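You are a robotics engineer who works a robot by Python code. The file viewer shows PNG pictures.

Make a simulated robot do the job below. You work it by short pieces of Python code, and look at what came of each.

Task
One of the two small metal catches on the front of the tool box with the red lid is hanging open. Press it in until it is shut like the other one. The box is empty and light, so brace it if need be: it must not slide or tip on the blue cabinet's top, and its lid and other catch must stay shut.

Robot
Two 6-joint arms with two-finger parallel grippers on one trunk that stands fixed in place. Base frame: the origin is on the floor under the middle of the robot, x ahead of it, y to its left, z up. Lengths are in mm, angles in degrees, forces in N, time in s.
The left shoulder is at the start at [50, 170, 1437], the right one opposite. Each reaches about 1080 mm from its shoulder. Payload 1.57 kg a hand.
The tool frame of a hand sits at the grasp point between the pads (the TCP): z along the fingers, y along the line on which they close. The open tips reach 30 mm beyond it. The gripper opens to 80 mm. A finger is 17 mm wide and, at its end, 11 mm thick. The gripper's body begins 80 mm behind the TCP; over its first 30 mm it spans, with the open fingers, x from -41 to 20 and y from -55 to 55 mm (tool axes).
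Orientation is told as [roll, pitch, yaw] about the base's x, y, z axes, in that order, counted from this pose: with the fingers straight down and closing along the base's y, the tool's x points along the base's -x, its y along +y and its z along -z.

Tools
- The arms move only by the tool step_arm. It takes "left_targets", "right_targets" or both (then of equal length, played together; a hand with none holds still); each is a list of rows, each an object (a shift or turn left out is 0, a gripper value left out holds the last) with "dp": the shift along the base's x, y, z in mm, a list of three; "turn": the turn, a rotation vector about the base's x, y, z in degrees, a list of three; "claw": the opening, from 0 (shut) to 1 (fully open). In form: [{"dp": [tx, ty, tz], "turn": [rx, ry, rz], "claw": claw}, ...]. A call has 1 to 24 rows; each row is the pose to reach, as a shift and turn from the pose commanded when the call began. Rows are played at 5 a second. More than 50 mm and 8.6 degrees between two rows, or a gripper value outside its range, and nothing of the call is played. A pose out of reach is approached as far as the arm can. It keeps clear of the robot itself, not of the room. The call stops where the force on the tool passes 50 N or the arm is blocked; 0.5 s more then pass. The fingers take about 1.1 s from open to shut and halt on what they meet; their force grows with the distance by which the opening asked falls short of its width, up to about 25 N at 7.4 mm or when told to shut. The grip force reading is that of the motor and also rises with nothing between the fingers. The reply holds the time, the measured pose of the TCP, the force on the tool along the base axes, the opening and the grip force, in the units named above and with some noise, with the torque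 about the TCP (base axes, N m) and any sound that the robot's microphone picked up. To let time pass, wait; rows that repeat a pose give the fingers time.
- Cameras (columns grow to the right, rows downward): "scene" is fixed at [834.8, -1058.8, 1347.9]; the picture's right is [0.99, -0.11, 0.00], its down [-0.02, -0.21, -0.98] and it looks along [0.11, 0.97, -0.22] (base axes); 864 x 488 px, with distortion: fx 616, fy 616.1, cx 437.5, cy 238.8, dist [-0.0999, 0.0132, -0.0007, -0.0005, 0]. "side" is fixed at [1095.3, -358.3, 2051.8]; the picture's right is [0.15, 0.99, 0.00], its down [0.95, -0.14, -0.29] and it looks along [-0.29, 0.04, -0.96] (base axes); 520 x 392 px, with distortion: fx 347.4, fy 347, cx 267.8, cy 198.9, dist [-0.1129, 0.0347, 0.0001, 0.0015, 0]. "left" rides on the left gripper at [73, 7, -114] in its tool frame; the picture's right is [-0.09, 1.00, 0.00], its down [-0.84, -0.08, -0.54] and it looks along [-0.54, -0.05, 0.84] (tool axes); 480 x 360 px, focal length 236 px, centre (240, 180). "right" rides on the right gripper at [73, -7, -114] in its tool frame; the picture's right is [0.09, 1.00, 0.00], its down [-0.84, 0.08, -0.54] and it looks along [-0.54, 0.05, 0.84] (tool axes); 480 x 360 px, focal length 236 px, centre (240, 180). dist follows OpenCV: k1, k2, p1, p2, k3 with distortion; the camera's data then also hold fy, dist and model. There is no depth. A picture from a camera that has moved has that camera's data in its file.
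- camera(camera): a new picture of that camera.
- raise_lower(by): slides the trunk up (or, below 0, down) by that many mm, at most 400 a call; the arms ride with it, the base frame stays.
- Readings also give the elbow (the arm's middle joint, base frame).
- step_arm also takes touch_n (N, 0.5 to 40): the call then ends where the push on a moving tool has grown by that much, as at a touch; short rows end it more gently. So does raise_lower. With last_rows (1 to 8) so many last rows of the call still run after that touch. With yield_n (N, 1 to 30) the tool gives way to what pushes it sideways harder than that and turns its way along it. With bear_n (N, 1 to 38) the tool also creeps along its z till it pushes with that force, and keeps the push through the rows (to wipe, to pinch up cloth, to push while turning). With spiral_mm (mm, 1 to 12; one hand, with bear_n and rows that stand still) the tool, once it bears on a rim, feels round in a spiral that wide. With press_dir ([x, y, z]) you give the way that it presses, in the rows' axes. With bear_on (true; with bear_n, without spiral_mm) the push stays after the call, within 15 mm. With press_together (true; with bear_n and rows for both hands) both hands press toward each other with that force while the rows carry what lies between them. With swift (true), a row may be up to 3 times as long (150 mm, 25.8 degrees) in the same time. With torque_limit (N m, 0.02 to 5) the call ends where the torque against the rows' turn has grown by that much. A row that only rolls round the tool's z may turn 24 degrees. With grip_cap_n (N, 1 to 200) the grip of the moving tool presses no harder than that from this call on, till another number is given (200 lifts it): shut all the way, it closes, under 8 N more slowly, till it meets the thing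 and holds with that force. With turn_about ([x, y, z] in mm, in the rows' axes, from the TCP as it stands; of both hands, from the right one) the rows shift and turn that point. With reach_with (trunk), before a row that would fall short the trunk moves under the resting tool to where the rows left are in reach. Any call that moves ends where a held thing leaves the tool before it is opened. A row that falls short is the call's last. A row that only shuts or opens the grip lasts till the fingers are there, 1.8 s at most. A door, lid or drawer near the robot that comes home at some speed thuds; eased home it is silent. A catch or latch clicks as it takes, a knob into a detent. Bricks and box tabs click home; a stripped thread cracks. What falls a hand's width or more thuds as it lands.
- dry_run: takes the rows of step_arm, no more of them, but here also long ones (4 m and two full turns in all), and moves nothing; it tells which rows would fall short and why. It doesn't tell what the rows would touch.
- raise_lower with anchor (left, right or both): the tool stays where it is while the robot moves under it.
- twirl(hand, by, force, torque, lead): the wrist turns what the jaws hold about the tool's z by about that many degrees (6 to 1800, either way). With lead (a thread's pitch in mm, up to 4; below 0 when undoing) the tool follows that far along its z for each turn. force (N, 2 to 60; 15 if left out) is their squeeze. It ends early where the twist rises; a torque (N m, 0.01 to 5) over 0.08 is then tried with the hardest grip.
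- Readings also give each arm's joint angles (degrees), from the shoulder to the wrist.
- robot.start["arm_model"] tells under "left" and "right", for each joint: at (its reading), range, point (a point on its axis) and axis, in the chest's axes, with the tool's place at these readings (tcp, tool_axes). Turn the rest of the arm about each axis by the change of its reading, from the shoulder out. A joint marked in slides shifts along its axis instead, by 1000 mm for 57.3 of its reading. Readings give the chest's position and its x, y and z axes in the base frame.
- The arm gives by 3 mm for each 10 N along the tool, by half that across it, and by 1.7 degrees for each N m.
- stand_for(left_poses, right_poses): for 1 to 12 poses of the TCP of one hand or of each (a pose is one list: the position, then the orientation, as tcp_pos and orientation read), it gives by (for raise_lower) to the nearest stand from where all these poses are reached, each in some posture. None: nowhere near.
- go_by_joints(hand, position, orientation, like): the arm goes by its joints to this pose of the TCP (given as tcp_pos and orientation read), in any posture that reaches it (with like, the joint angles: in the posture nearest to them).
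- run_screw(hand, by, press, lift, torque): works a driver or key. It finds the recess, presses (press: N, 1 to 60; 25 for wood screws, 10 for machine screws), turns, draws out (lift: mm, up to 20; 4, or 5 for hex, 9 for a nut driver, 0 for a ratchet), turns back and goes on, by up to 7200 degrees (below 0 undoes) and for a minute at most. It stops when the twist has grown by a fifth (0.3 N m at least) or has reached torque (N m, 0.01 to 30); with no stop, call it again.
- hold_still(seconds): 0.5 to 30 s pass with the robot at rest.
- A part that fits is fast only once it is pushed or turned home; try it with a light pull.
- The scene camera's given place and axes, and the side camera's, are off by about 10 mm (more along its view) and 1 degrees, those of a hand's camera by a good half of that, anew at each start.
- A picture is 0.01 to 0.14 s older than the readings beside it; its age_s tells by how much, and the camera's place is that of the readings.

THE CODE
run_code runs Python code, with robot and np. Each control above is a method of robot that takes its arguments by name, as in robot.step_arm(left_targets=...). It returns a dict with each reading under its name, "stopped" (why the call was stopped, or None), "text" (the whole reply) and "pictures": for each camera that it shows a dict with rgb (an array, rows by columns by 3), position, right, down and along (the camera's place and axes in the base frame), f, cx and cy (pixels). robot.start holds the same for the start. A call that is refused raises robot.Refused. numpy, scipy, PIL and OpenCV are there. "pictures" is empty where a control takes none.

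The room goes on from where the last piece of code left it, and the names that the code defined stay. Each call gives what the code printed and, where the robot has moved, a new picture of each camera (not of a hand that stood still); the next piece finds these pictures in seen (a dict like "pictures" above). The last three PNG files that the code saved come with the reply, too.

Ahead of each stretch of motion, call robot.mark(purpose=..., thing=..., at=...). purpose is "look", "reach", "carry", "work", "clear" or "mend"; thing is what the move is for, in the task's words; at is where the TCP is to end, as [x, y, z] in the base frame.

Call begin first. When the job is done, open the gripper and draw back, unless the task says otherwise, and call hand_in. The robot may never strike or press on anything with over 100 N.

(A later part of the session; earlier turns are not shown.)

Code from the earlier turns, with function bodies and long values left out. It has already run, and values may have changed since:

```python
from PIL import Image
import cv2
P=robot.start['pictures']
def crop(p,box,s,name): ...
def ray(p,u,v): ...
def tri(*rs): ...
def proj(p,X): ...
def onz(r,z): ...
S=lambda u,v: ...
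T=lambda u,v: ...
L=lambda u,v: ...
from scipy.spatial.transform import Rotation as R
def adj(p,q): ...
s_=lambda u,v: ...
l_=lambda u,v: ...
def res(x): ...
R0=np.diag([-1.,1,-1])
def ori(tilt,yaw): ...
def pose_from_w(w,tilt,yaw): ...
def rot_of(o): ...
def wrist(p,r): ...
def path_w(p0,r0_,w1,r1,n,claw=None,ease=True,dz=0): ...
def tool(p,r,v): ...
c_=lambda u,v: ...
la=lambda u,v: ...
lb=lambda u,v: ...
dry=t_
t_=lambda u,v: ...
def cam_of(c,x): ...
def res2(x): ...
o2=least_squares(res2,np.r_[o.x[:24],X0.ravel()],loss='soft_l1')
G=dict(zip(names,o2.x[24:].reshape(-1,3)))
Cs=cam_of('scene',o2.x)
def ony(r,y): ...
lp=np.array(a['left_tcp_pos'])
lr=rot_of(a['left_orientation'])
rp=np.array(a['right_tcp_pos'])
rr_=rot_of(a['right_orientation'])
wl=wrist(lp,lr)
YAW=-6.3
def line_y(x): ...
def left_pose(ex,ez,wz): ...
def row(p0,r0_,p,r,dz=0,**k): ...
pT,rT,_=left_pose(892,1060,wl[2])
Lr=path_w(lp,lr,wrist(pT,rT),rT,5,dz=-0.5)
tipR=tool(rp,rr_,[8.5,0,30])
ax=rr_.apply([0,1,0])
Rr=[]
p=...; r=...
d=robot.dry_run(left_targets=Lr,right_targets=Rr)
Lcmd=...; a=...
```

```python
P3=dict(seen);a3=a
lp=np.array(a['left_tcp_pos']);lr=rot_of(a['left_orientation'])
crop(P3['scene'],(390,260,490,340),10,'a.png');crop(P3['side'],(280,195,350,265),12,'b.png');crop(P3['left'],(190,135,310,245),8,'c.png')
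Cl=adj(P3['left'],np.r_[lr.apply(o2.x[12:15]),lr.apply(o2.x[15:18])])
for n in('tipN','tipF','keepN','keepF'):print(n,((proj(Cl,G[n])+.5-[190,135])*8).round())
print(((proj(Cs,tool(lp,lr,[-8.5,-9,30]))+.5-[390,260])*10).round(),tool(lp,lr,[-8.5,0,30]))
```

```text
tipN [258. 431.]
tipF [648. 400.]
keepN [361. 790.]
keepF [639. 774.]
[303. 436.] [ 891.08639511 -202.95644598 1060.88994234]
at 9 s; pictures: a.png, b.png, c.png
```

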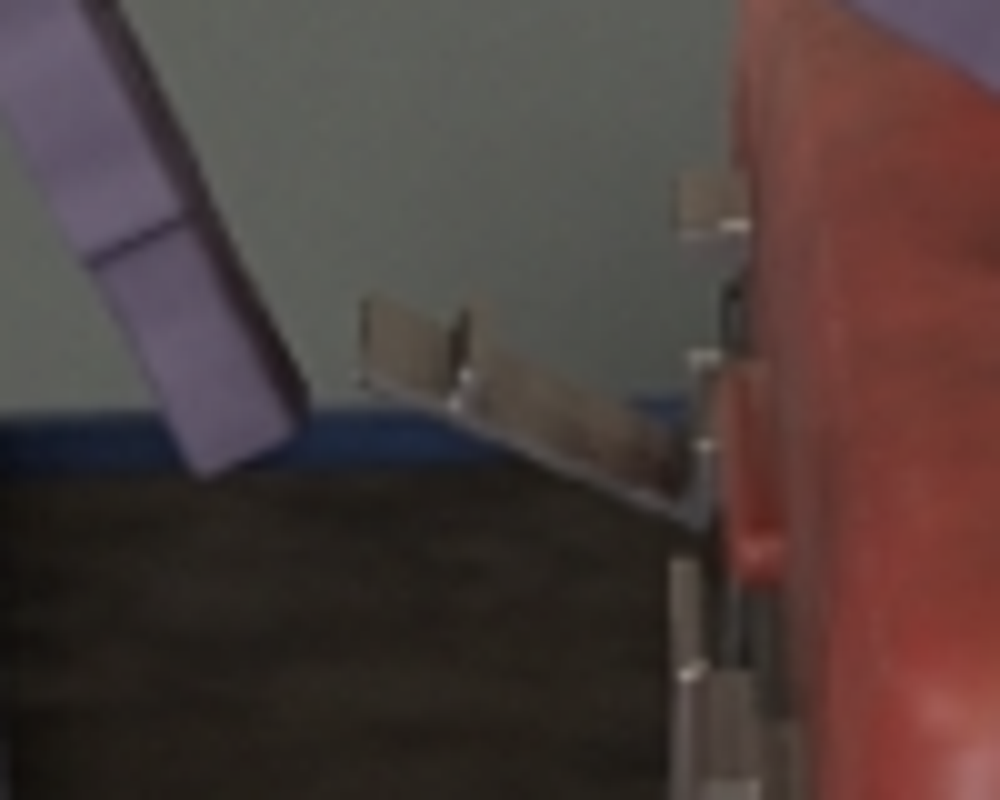

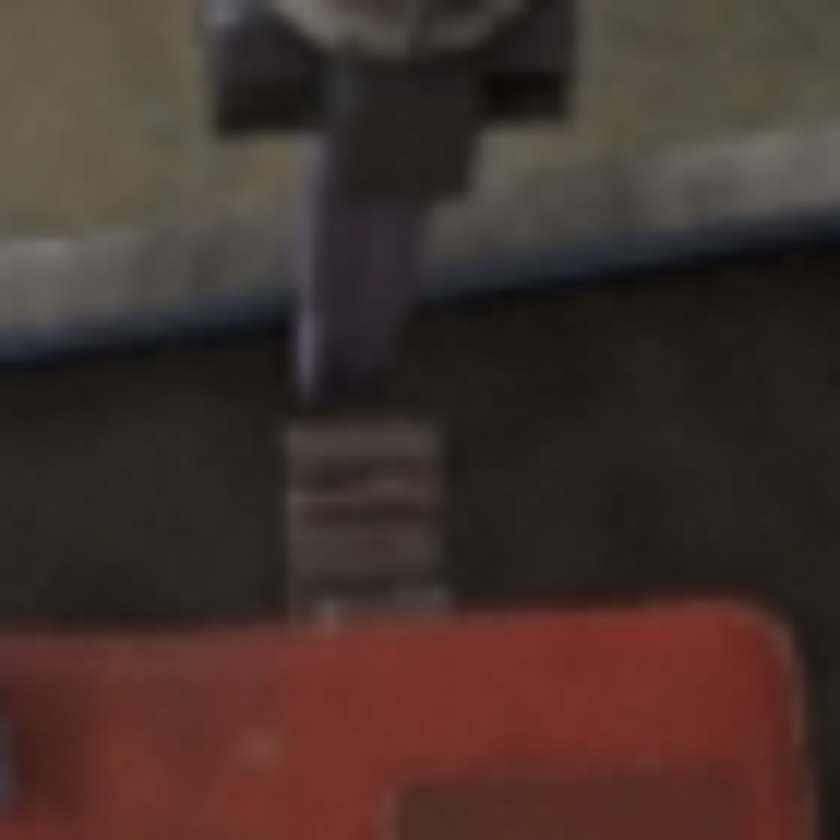

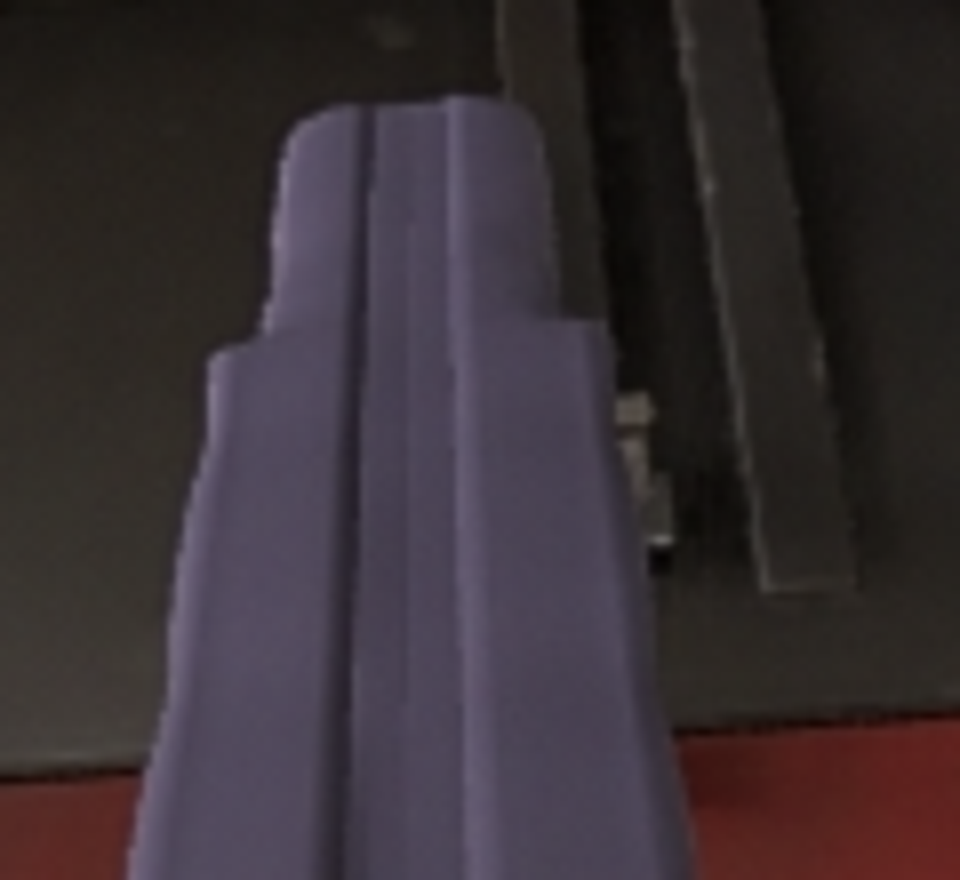

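```python
pc,rc=Lcmd;wz=wrist(pc,rc)[2]
way=[(897,1059.5),(902,1061),(905.5,1066),(908.5,1072),(912,1078.5),(916.5,1084.5),(921.5,1090),(926.5,1094),(931,1096.5),(934.5,1098),(937.5,1098.7),(939.5,1099),(941.5,1099),(943,1099),(944.5,1099),(946,1099)]
Lr=[row(pc,rc,*left_pose(x,z,wz)[:2]) for x,z in way]
d=robot.dry_run(left_targets=Lr);print(d['text'])
if 'every row is in reach' in d['text']:
    robot.mark(purpose='work',thing='open catch',at=[float(v) for v in pc+Lr[-1]['dp']])
    a=robot.step_arm(left_targets=Lr,touch_n=13);print(a['text'])
    lp=np.array(a['left_tcp_pos']);lr=rot_of(a['left_orientation']);print(tool(lp,lr,[-8.5,0,30]))
    crop(a['pictures']['scene'],(410,250,510,390),7,'a.png')
```

```text
every row is in reach
time: 13.1
left_tcp_pos: [915.4, -206.1, 1119.3]
left_orientation: [0.1, -41.3, -6.6]
left_ft_force: [-5.1, 0.8, 0.5]
left_ft_torque: [-0.01, 0.08, 0.03]
left_width: 0.2
left_grip_force: 19.6
left_joint angles: [-26.5, 0.0, 11.0, 12.3, -16.8, -51.7, 25.8]
left_elbow: [682.2, -146.3, 1282.1]
right_tcp_pos: [962.9, -358.2, 1163.7]
right_orientation: [0.1, -56.9, 7.3]
right_ft_force: [0.1, 0.2, 12.6]
right_ft_torque: [-0.12, -0.31, 0.04]
right_width: 79.8
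right_grip_force: 0.1
right_joint angles: [16.1, 0.0, 9.6, 11.1, 31.4, -39.9, -38.5]
right_elbow: [686.6, -354.2, 1283.3]
left joints allow a turn about the tool's z of: [190.0, -140.0]
trunk travel left (down, up): [-788.0, 182.0]
chest position: [-1.9, -0.5, 1282.7]
chest axes: [[1.0, 0.0, 0.0008], [0.0, 1.0, 0.0003], [-0.0008, -0.0003, 1.0]]
heard: click
[ 941.41824391 -209.05770436 1102.3721245 ]
Traceback (most recent call last):
  File "code19", line 10, in <module>
    crop(a['pictures']['scene'],(410,250,510,390),7,'a.png')
         ~~~~~~~~~~~~~^^^^^^^^^
KeyError: 'scene'
at 13 s; pictures: scene, left, side
```

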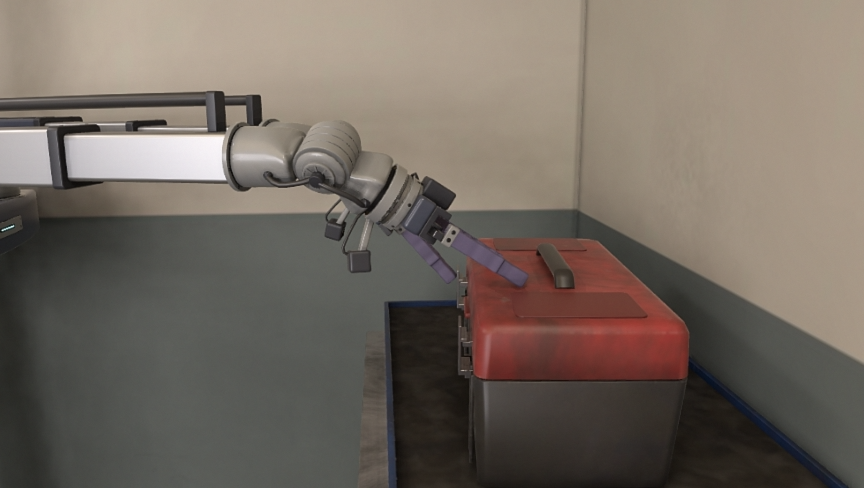

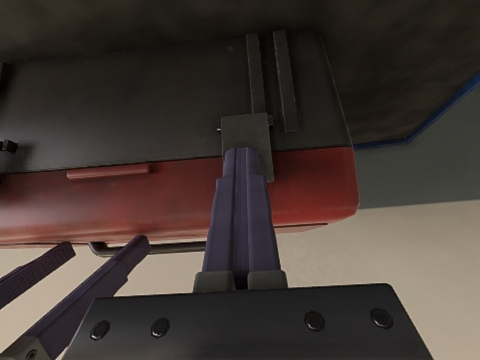

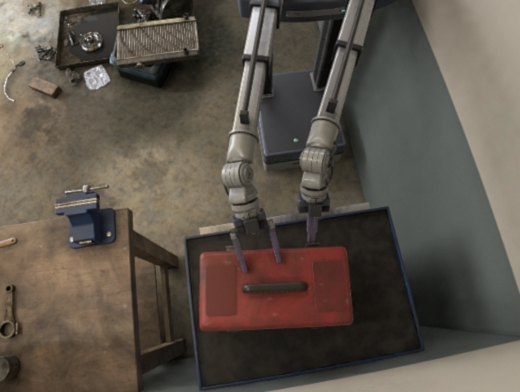

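```python
P4=dict(seen);a4=a
def pair(A,B,box,s,name):
    w,h=(box[2]-box[0])*s,(box[3]-box[1])*s;im=Image.new('RGB',(2*w,h))
    for i,p in enumerate((A,B)):im.paste(Image.fromarray(p['rgb']).crop(box).resize((w,h),Image.BICUBIC),(i*w,0))
    im.save(name)
pair(P3['scene'],P4['scene'],(430,255,495,390),8,'a.png')
crop(P4['left'],(195,95,315,205),8,'b.png')
def shift(A,B,box):
    g=lambda p:cv2.GaussianBlur(cv2.cvtColor(p['rgb'],cv2.COLOR_RGB2GRAY).astype(np.float32),(0,0),.8)[box[1]:box[3],box[0]:box[2]]
    M=np.eye(2,3,dtype=np.float32);_,M=cv2.findTransformECC(g(A),g(B),M,cv2.MOTION_TRANSLATION,(3,100,1e-5),None,1);return M[:,2].round(2)
boxes={'handle':(532,242,582,294),'far back corner':(572,230,615,258),'near back top':(660,305,700,385),'near foot back':(640,455,685,488),'near foot front':(462,440,500,488),'shut catch':(450,335,490,385),'cab corner':(375,295,400,345)}
for n,b in boxes.items():print(n,shift(P['scene'],P3['scene'],b),shift(P['scene'],P4['scene'],b))
for n,b in {'L back':(335,305,365,335),'R back':(190,315,220,340),'L front':(330,238,360,262)}.items():print(n,shift(P['side'],P4['side'],b))
```

```text
handle [-0.14 -0.04] [1.59 0.1 ]
far back corner [-0.04  0.03] [2.34 0.04]
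near back top [-0.04 -0.05] [1.05 0.48]
near foot back [0.02 0.06] [0.78 0.63]
near foot front [-0.04 -0.  ] [ 0.81 -0.14]
shut catch [-0.08 -0.  ] [ 0.71 -0.3 ]
cab corner [ 0.16 -0.07] [ 0.21 -0.13]
L back [-0.24  1.74]
R back [-0.14  0.27]
L front [0.58 1.54]
at 13 s; pictures: a.png, b.png
```

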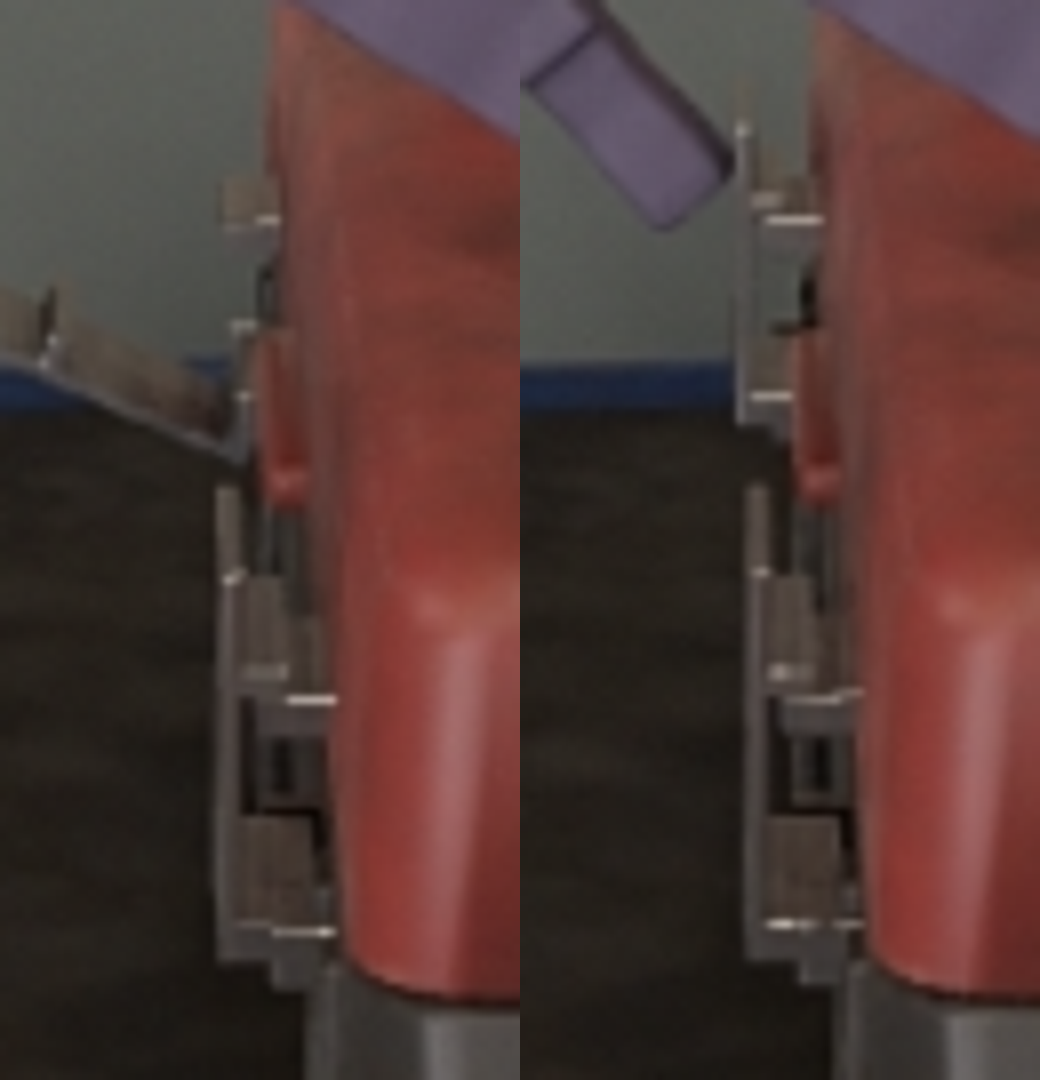

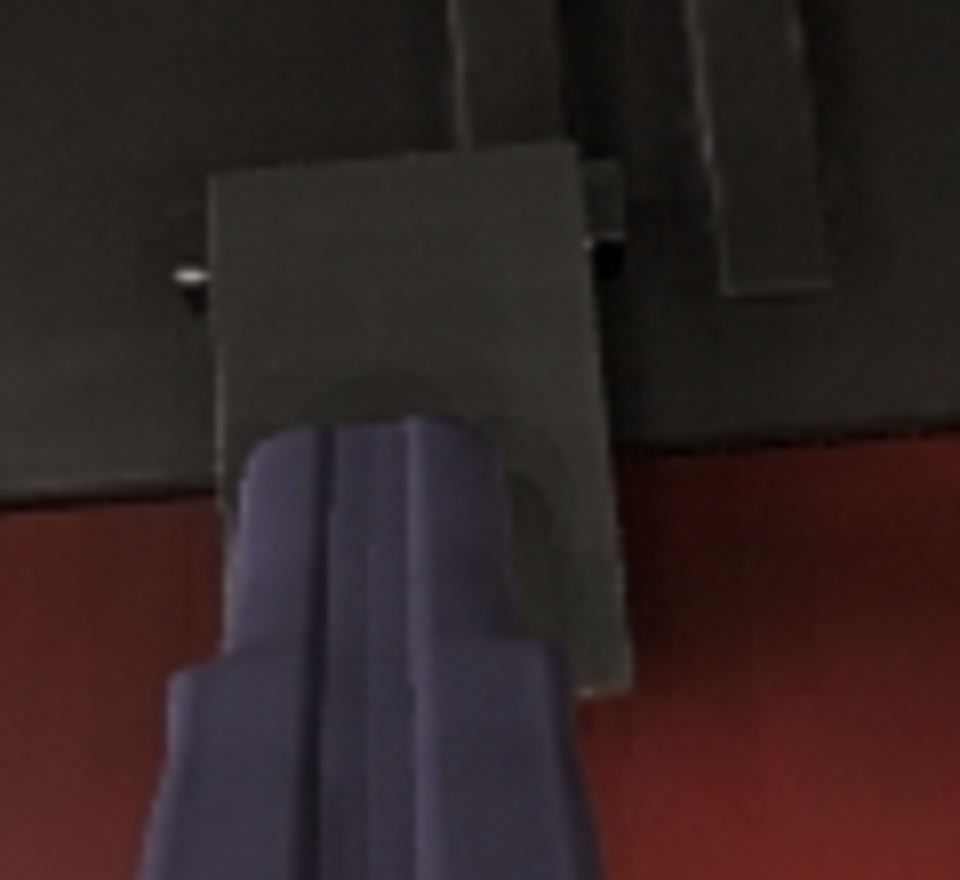

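```python
pc2=pc+Lr[-1]['dp'];rc2=left_pose(946,1099,wz)[1]
back=[4,11,22,38,57,77,95,108,115];side=[0,0,0,3,9,17,26,33,37]
LrB=[{'dp':[-b*.994,b*.11+s,0],'claw':0 if i<2 else 1} for i,(b,s) in enumerate(zip(back,side))]
rcR=R.from_rotvec(Rr[-1]['turn'],degrees=True)*rr_;pcR=rp+Rr[-1]['dp'];tipc=tool(pcR,rcR,[8.5,0,30]);wR=wrist(pcR,rcR)
dirR=np.array([np.cos(np.radians(12)),np.sin(np.radians(12)),0]);RrB=[]
for up,b in zip([0,0,1.5,4,6,7.5,8,8,8],[0,0,0,4,22,52,86,113,125]):
    r=R.from_rotvec(-ax*np.radians(up))*rcR
    tip=wR+r.apply(R0@np.array([8.5,0,250.]));tip[:2]=(tipc-b*dirR)[:2]
    RrB.append(row(pcR,rcR,tip-r.apply(R0@np.array([8.5,0,30.])),r))
    print(tip.round(1))
d=robot.dry_run(left_targets=LrB,right_targets=RrB);print(d['text'])
if 'every row is in reach' in d['text']:
    robot.mark(purpose='clear',thing='catch and lid of the tool box',at=[float(v) for v in pc2+LrB[-1]['dp']])
    a=robot.step_arm(left_targets=LrB,right_targets=RrB);print(a['text'])
```

```text
[ 983.2 -356.7 1135.4]
[ 983.2 -356.7 1135.4]
[ 983.2 -356.7 1140.8]
[ 979.3 -357.5 1150. ]
[ 961.7 -361.3 1157.5]
[ 932.3 -367.5 1163.2]
[ 899.1 -374.6 1165.2]
[ 872.6 -380.2 1165.2]
[ 860.9 -382.7 1165.2]
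every row is in reach
time: 15.9
left_tcp_pos: [805.8, -157.5, 1116.5]
left_orientation: [0.3, -41.2, -6.7]
left_ft_force: [-0.2, 0.6, -0.6]
left_ft_torque: [0.01, 0.03, 0.0]
left_width: 79.9
left_grip_force: 0.1
left_joint angles: [-26.9, 0.0, 7.5, 8.8, -17.2, -51.8, 26.3]
left_elbow: [569.6, -94.8, 1283.0]
right_tcp_pos: [839.7, -382.6, 1185.5]
right_orientation: [0.2, -63.9, 7.3]
right_ft_force: [0.0, 0.2, 0.9]
right_ft_torque: [-0.01, 0.04, 0.01]
right_width: 79.8
right_grip_force: 0.0
right_joint angles: [21.9, 0.0, 6.1, 7.6, 45.2, -38.5, -52.1]
right_elbow: [549.6, -369.3, 1282.9]
left joints allow a turn about the tool's z of: [190.0, -140.0]
right joints allow a turn about the tool's z of: [220.0, -120.0]
trunk travel left (down, up): [-788.0, 182.0]
chest position: [1.0, -1.0, 1283.7]
chest axes: [[1.0, 0.0, -0.0006], [0.0, 1.0, 0.0007], [0.0006, -0.0007, 1.0]]
at 16 s; pictures: scene, right, left, side
```

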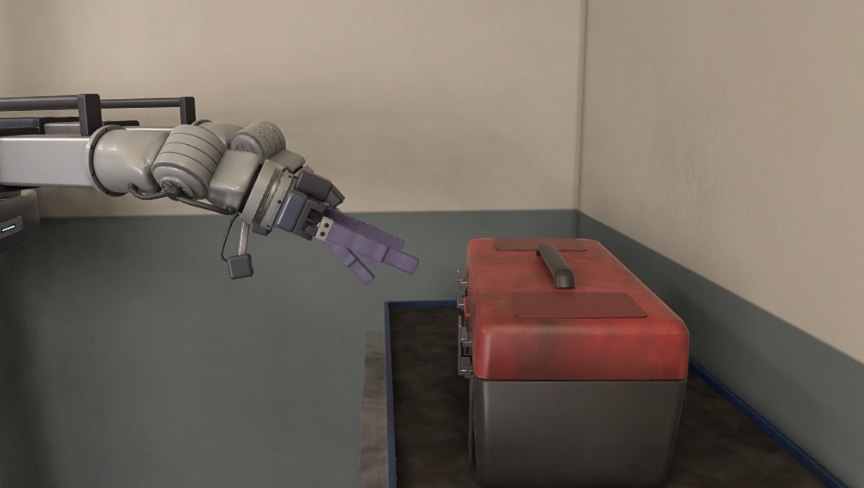

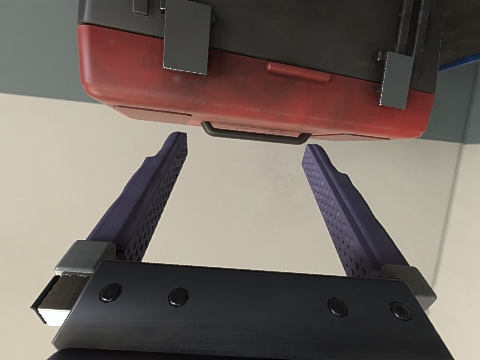

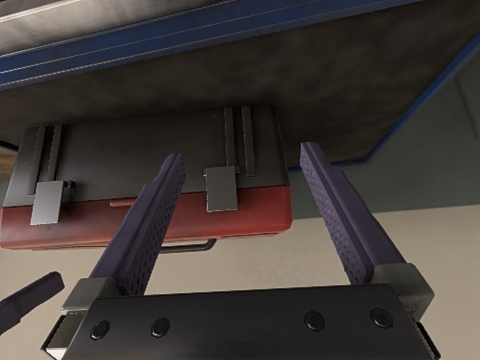

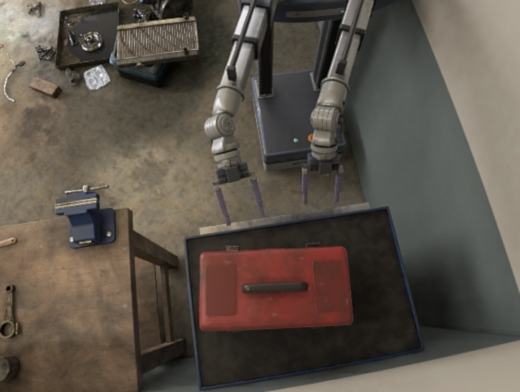

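```python
P5=dict(seen)
pair(P4['scene'],P5['scene'],(430,255,495,390),8,'a.png')
crop(P5['right'],(60,0,450,150),3,'b.png')
for n,b in boxes.items():print(n,shift(P['scene'],P5['scene'],b))
for n,b in {'L back':(335,305,365,335),'R back':(190,315,220,340),'L front':(330,238,360,262)}.items():print(n,shift(P['side'],P5['side'],b))
```

```text
handle [1.67 0.04]
far back corner [2.31 0.03]
near back top [1.05 0.48]
near foot back [0.73 0.66]
near foot front [ 0.85 -0.14]
shut catch [ 0.74 -0.34]
cab corner [ 0.14 -0.16]
L back [-0.25  1.71]
R back [-0.13  0.24]
L front [0.07 1.2 ]
at 16 s; pictures: a.png, b.png
```

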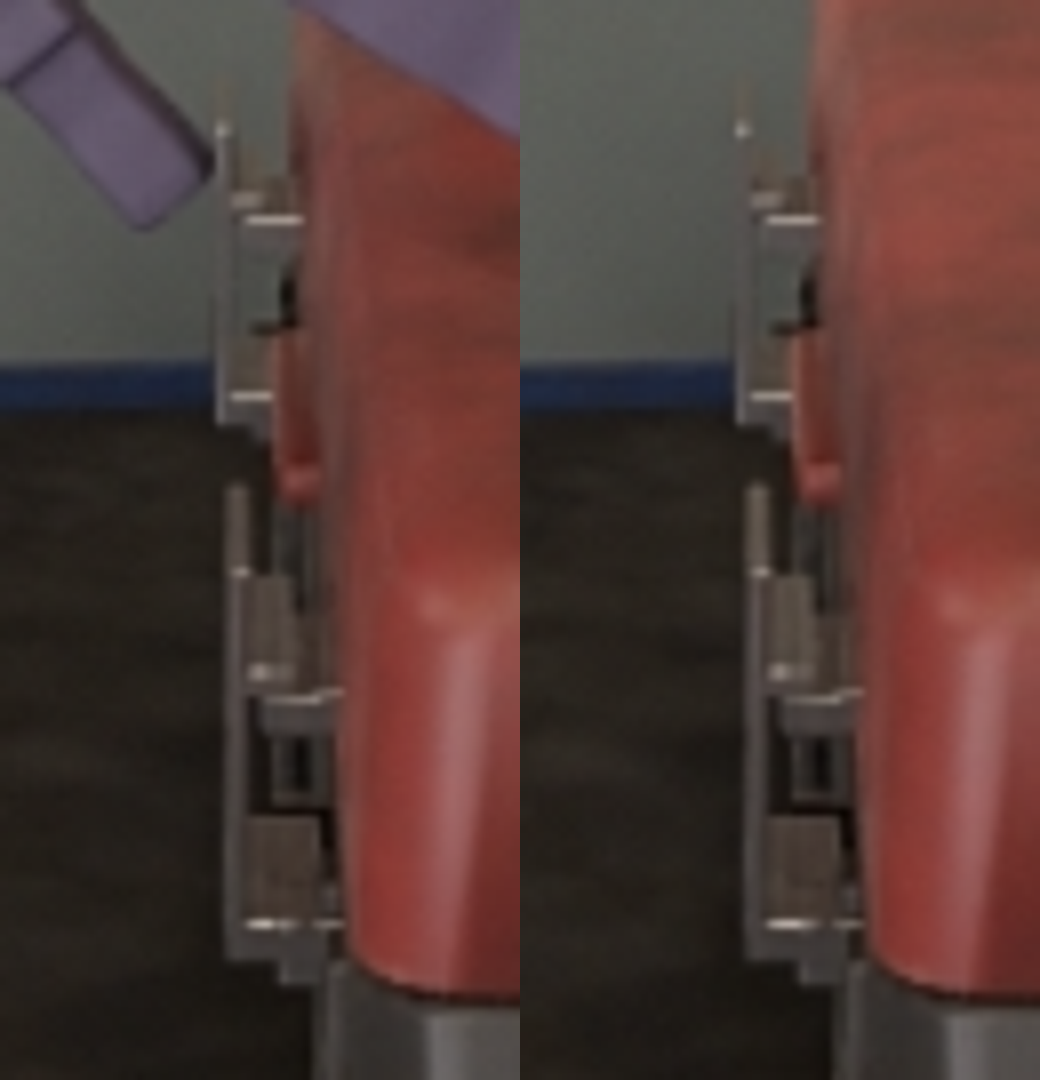

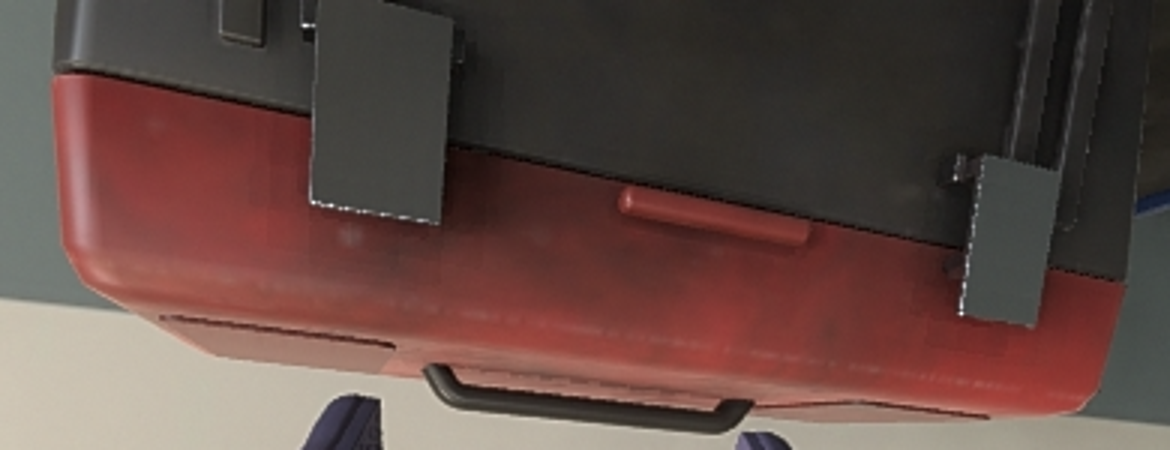

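Request:
hand_in()

```text
Handed in.
```

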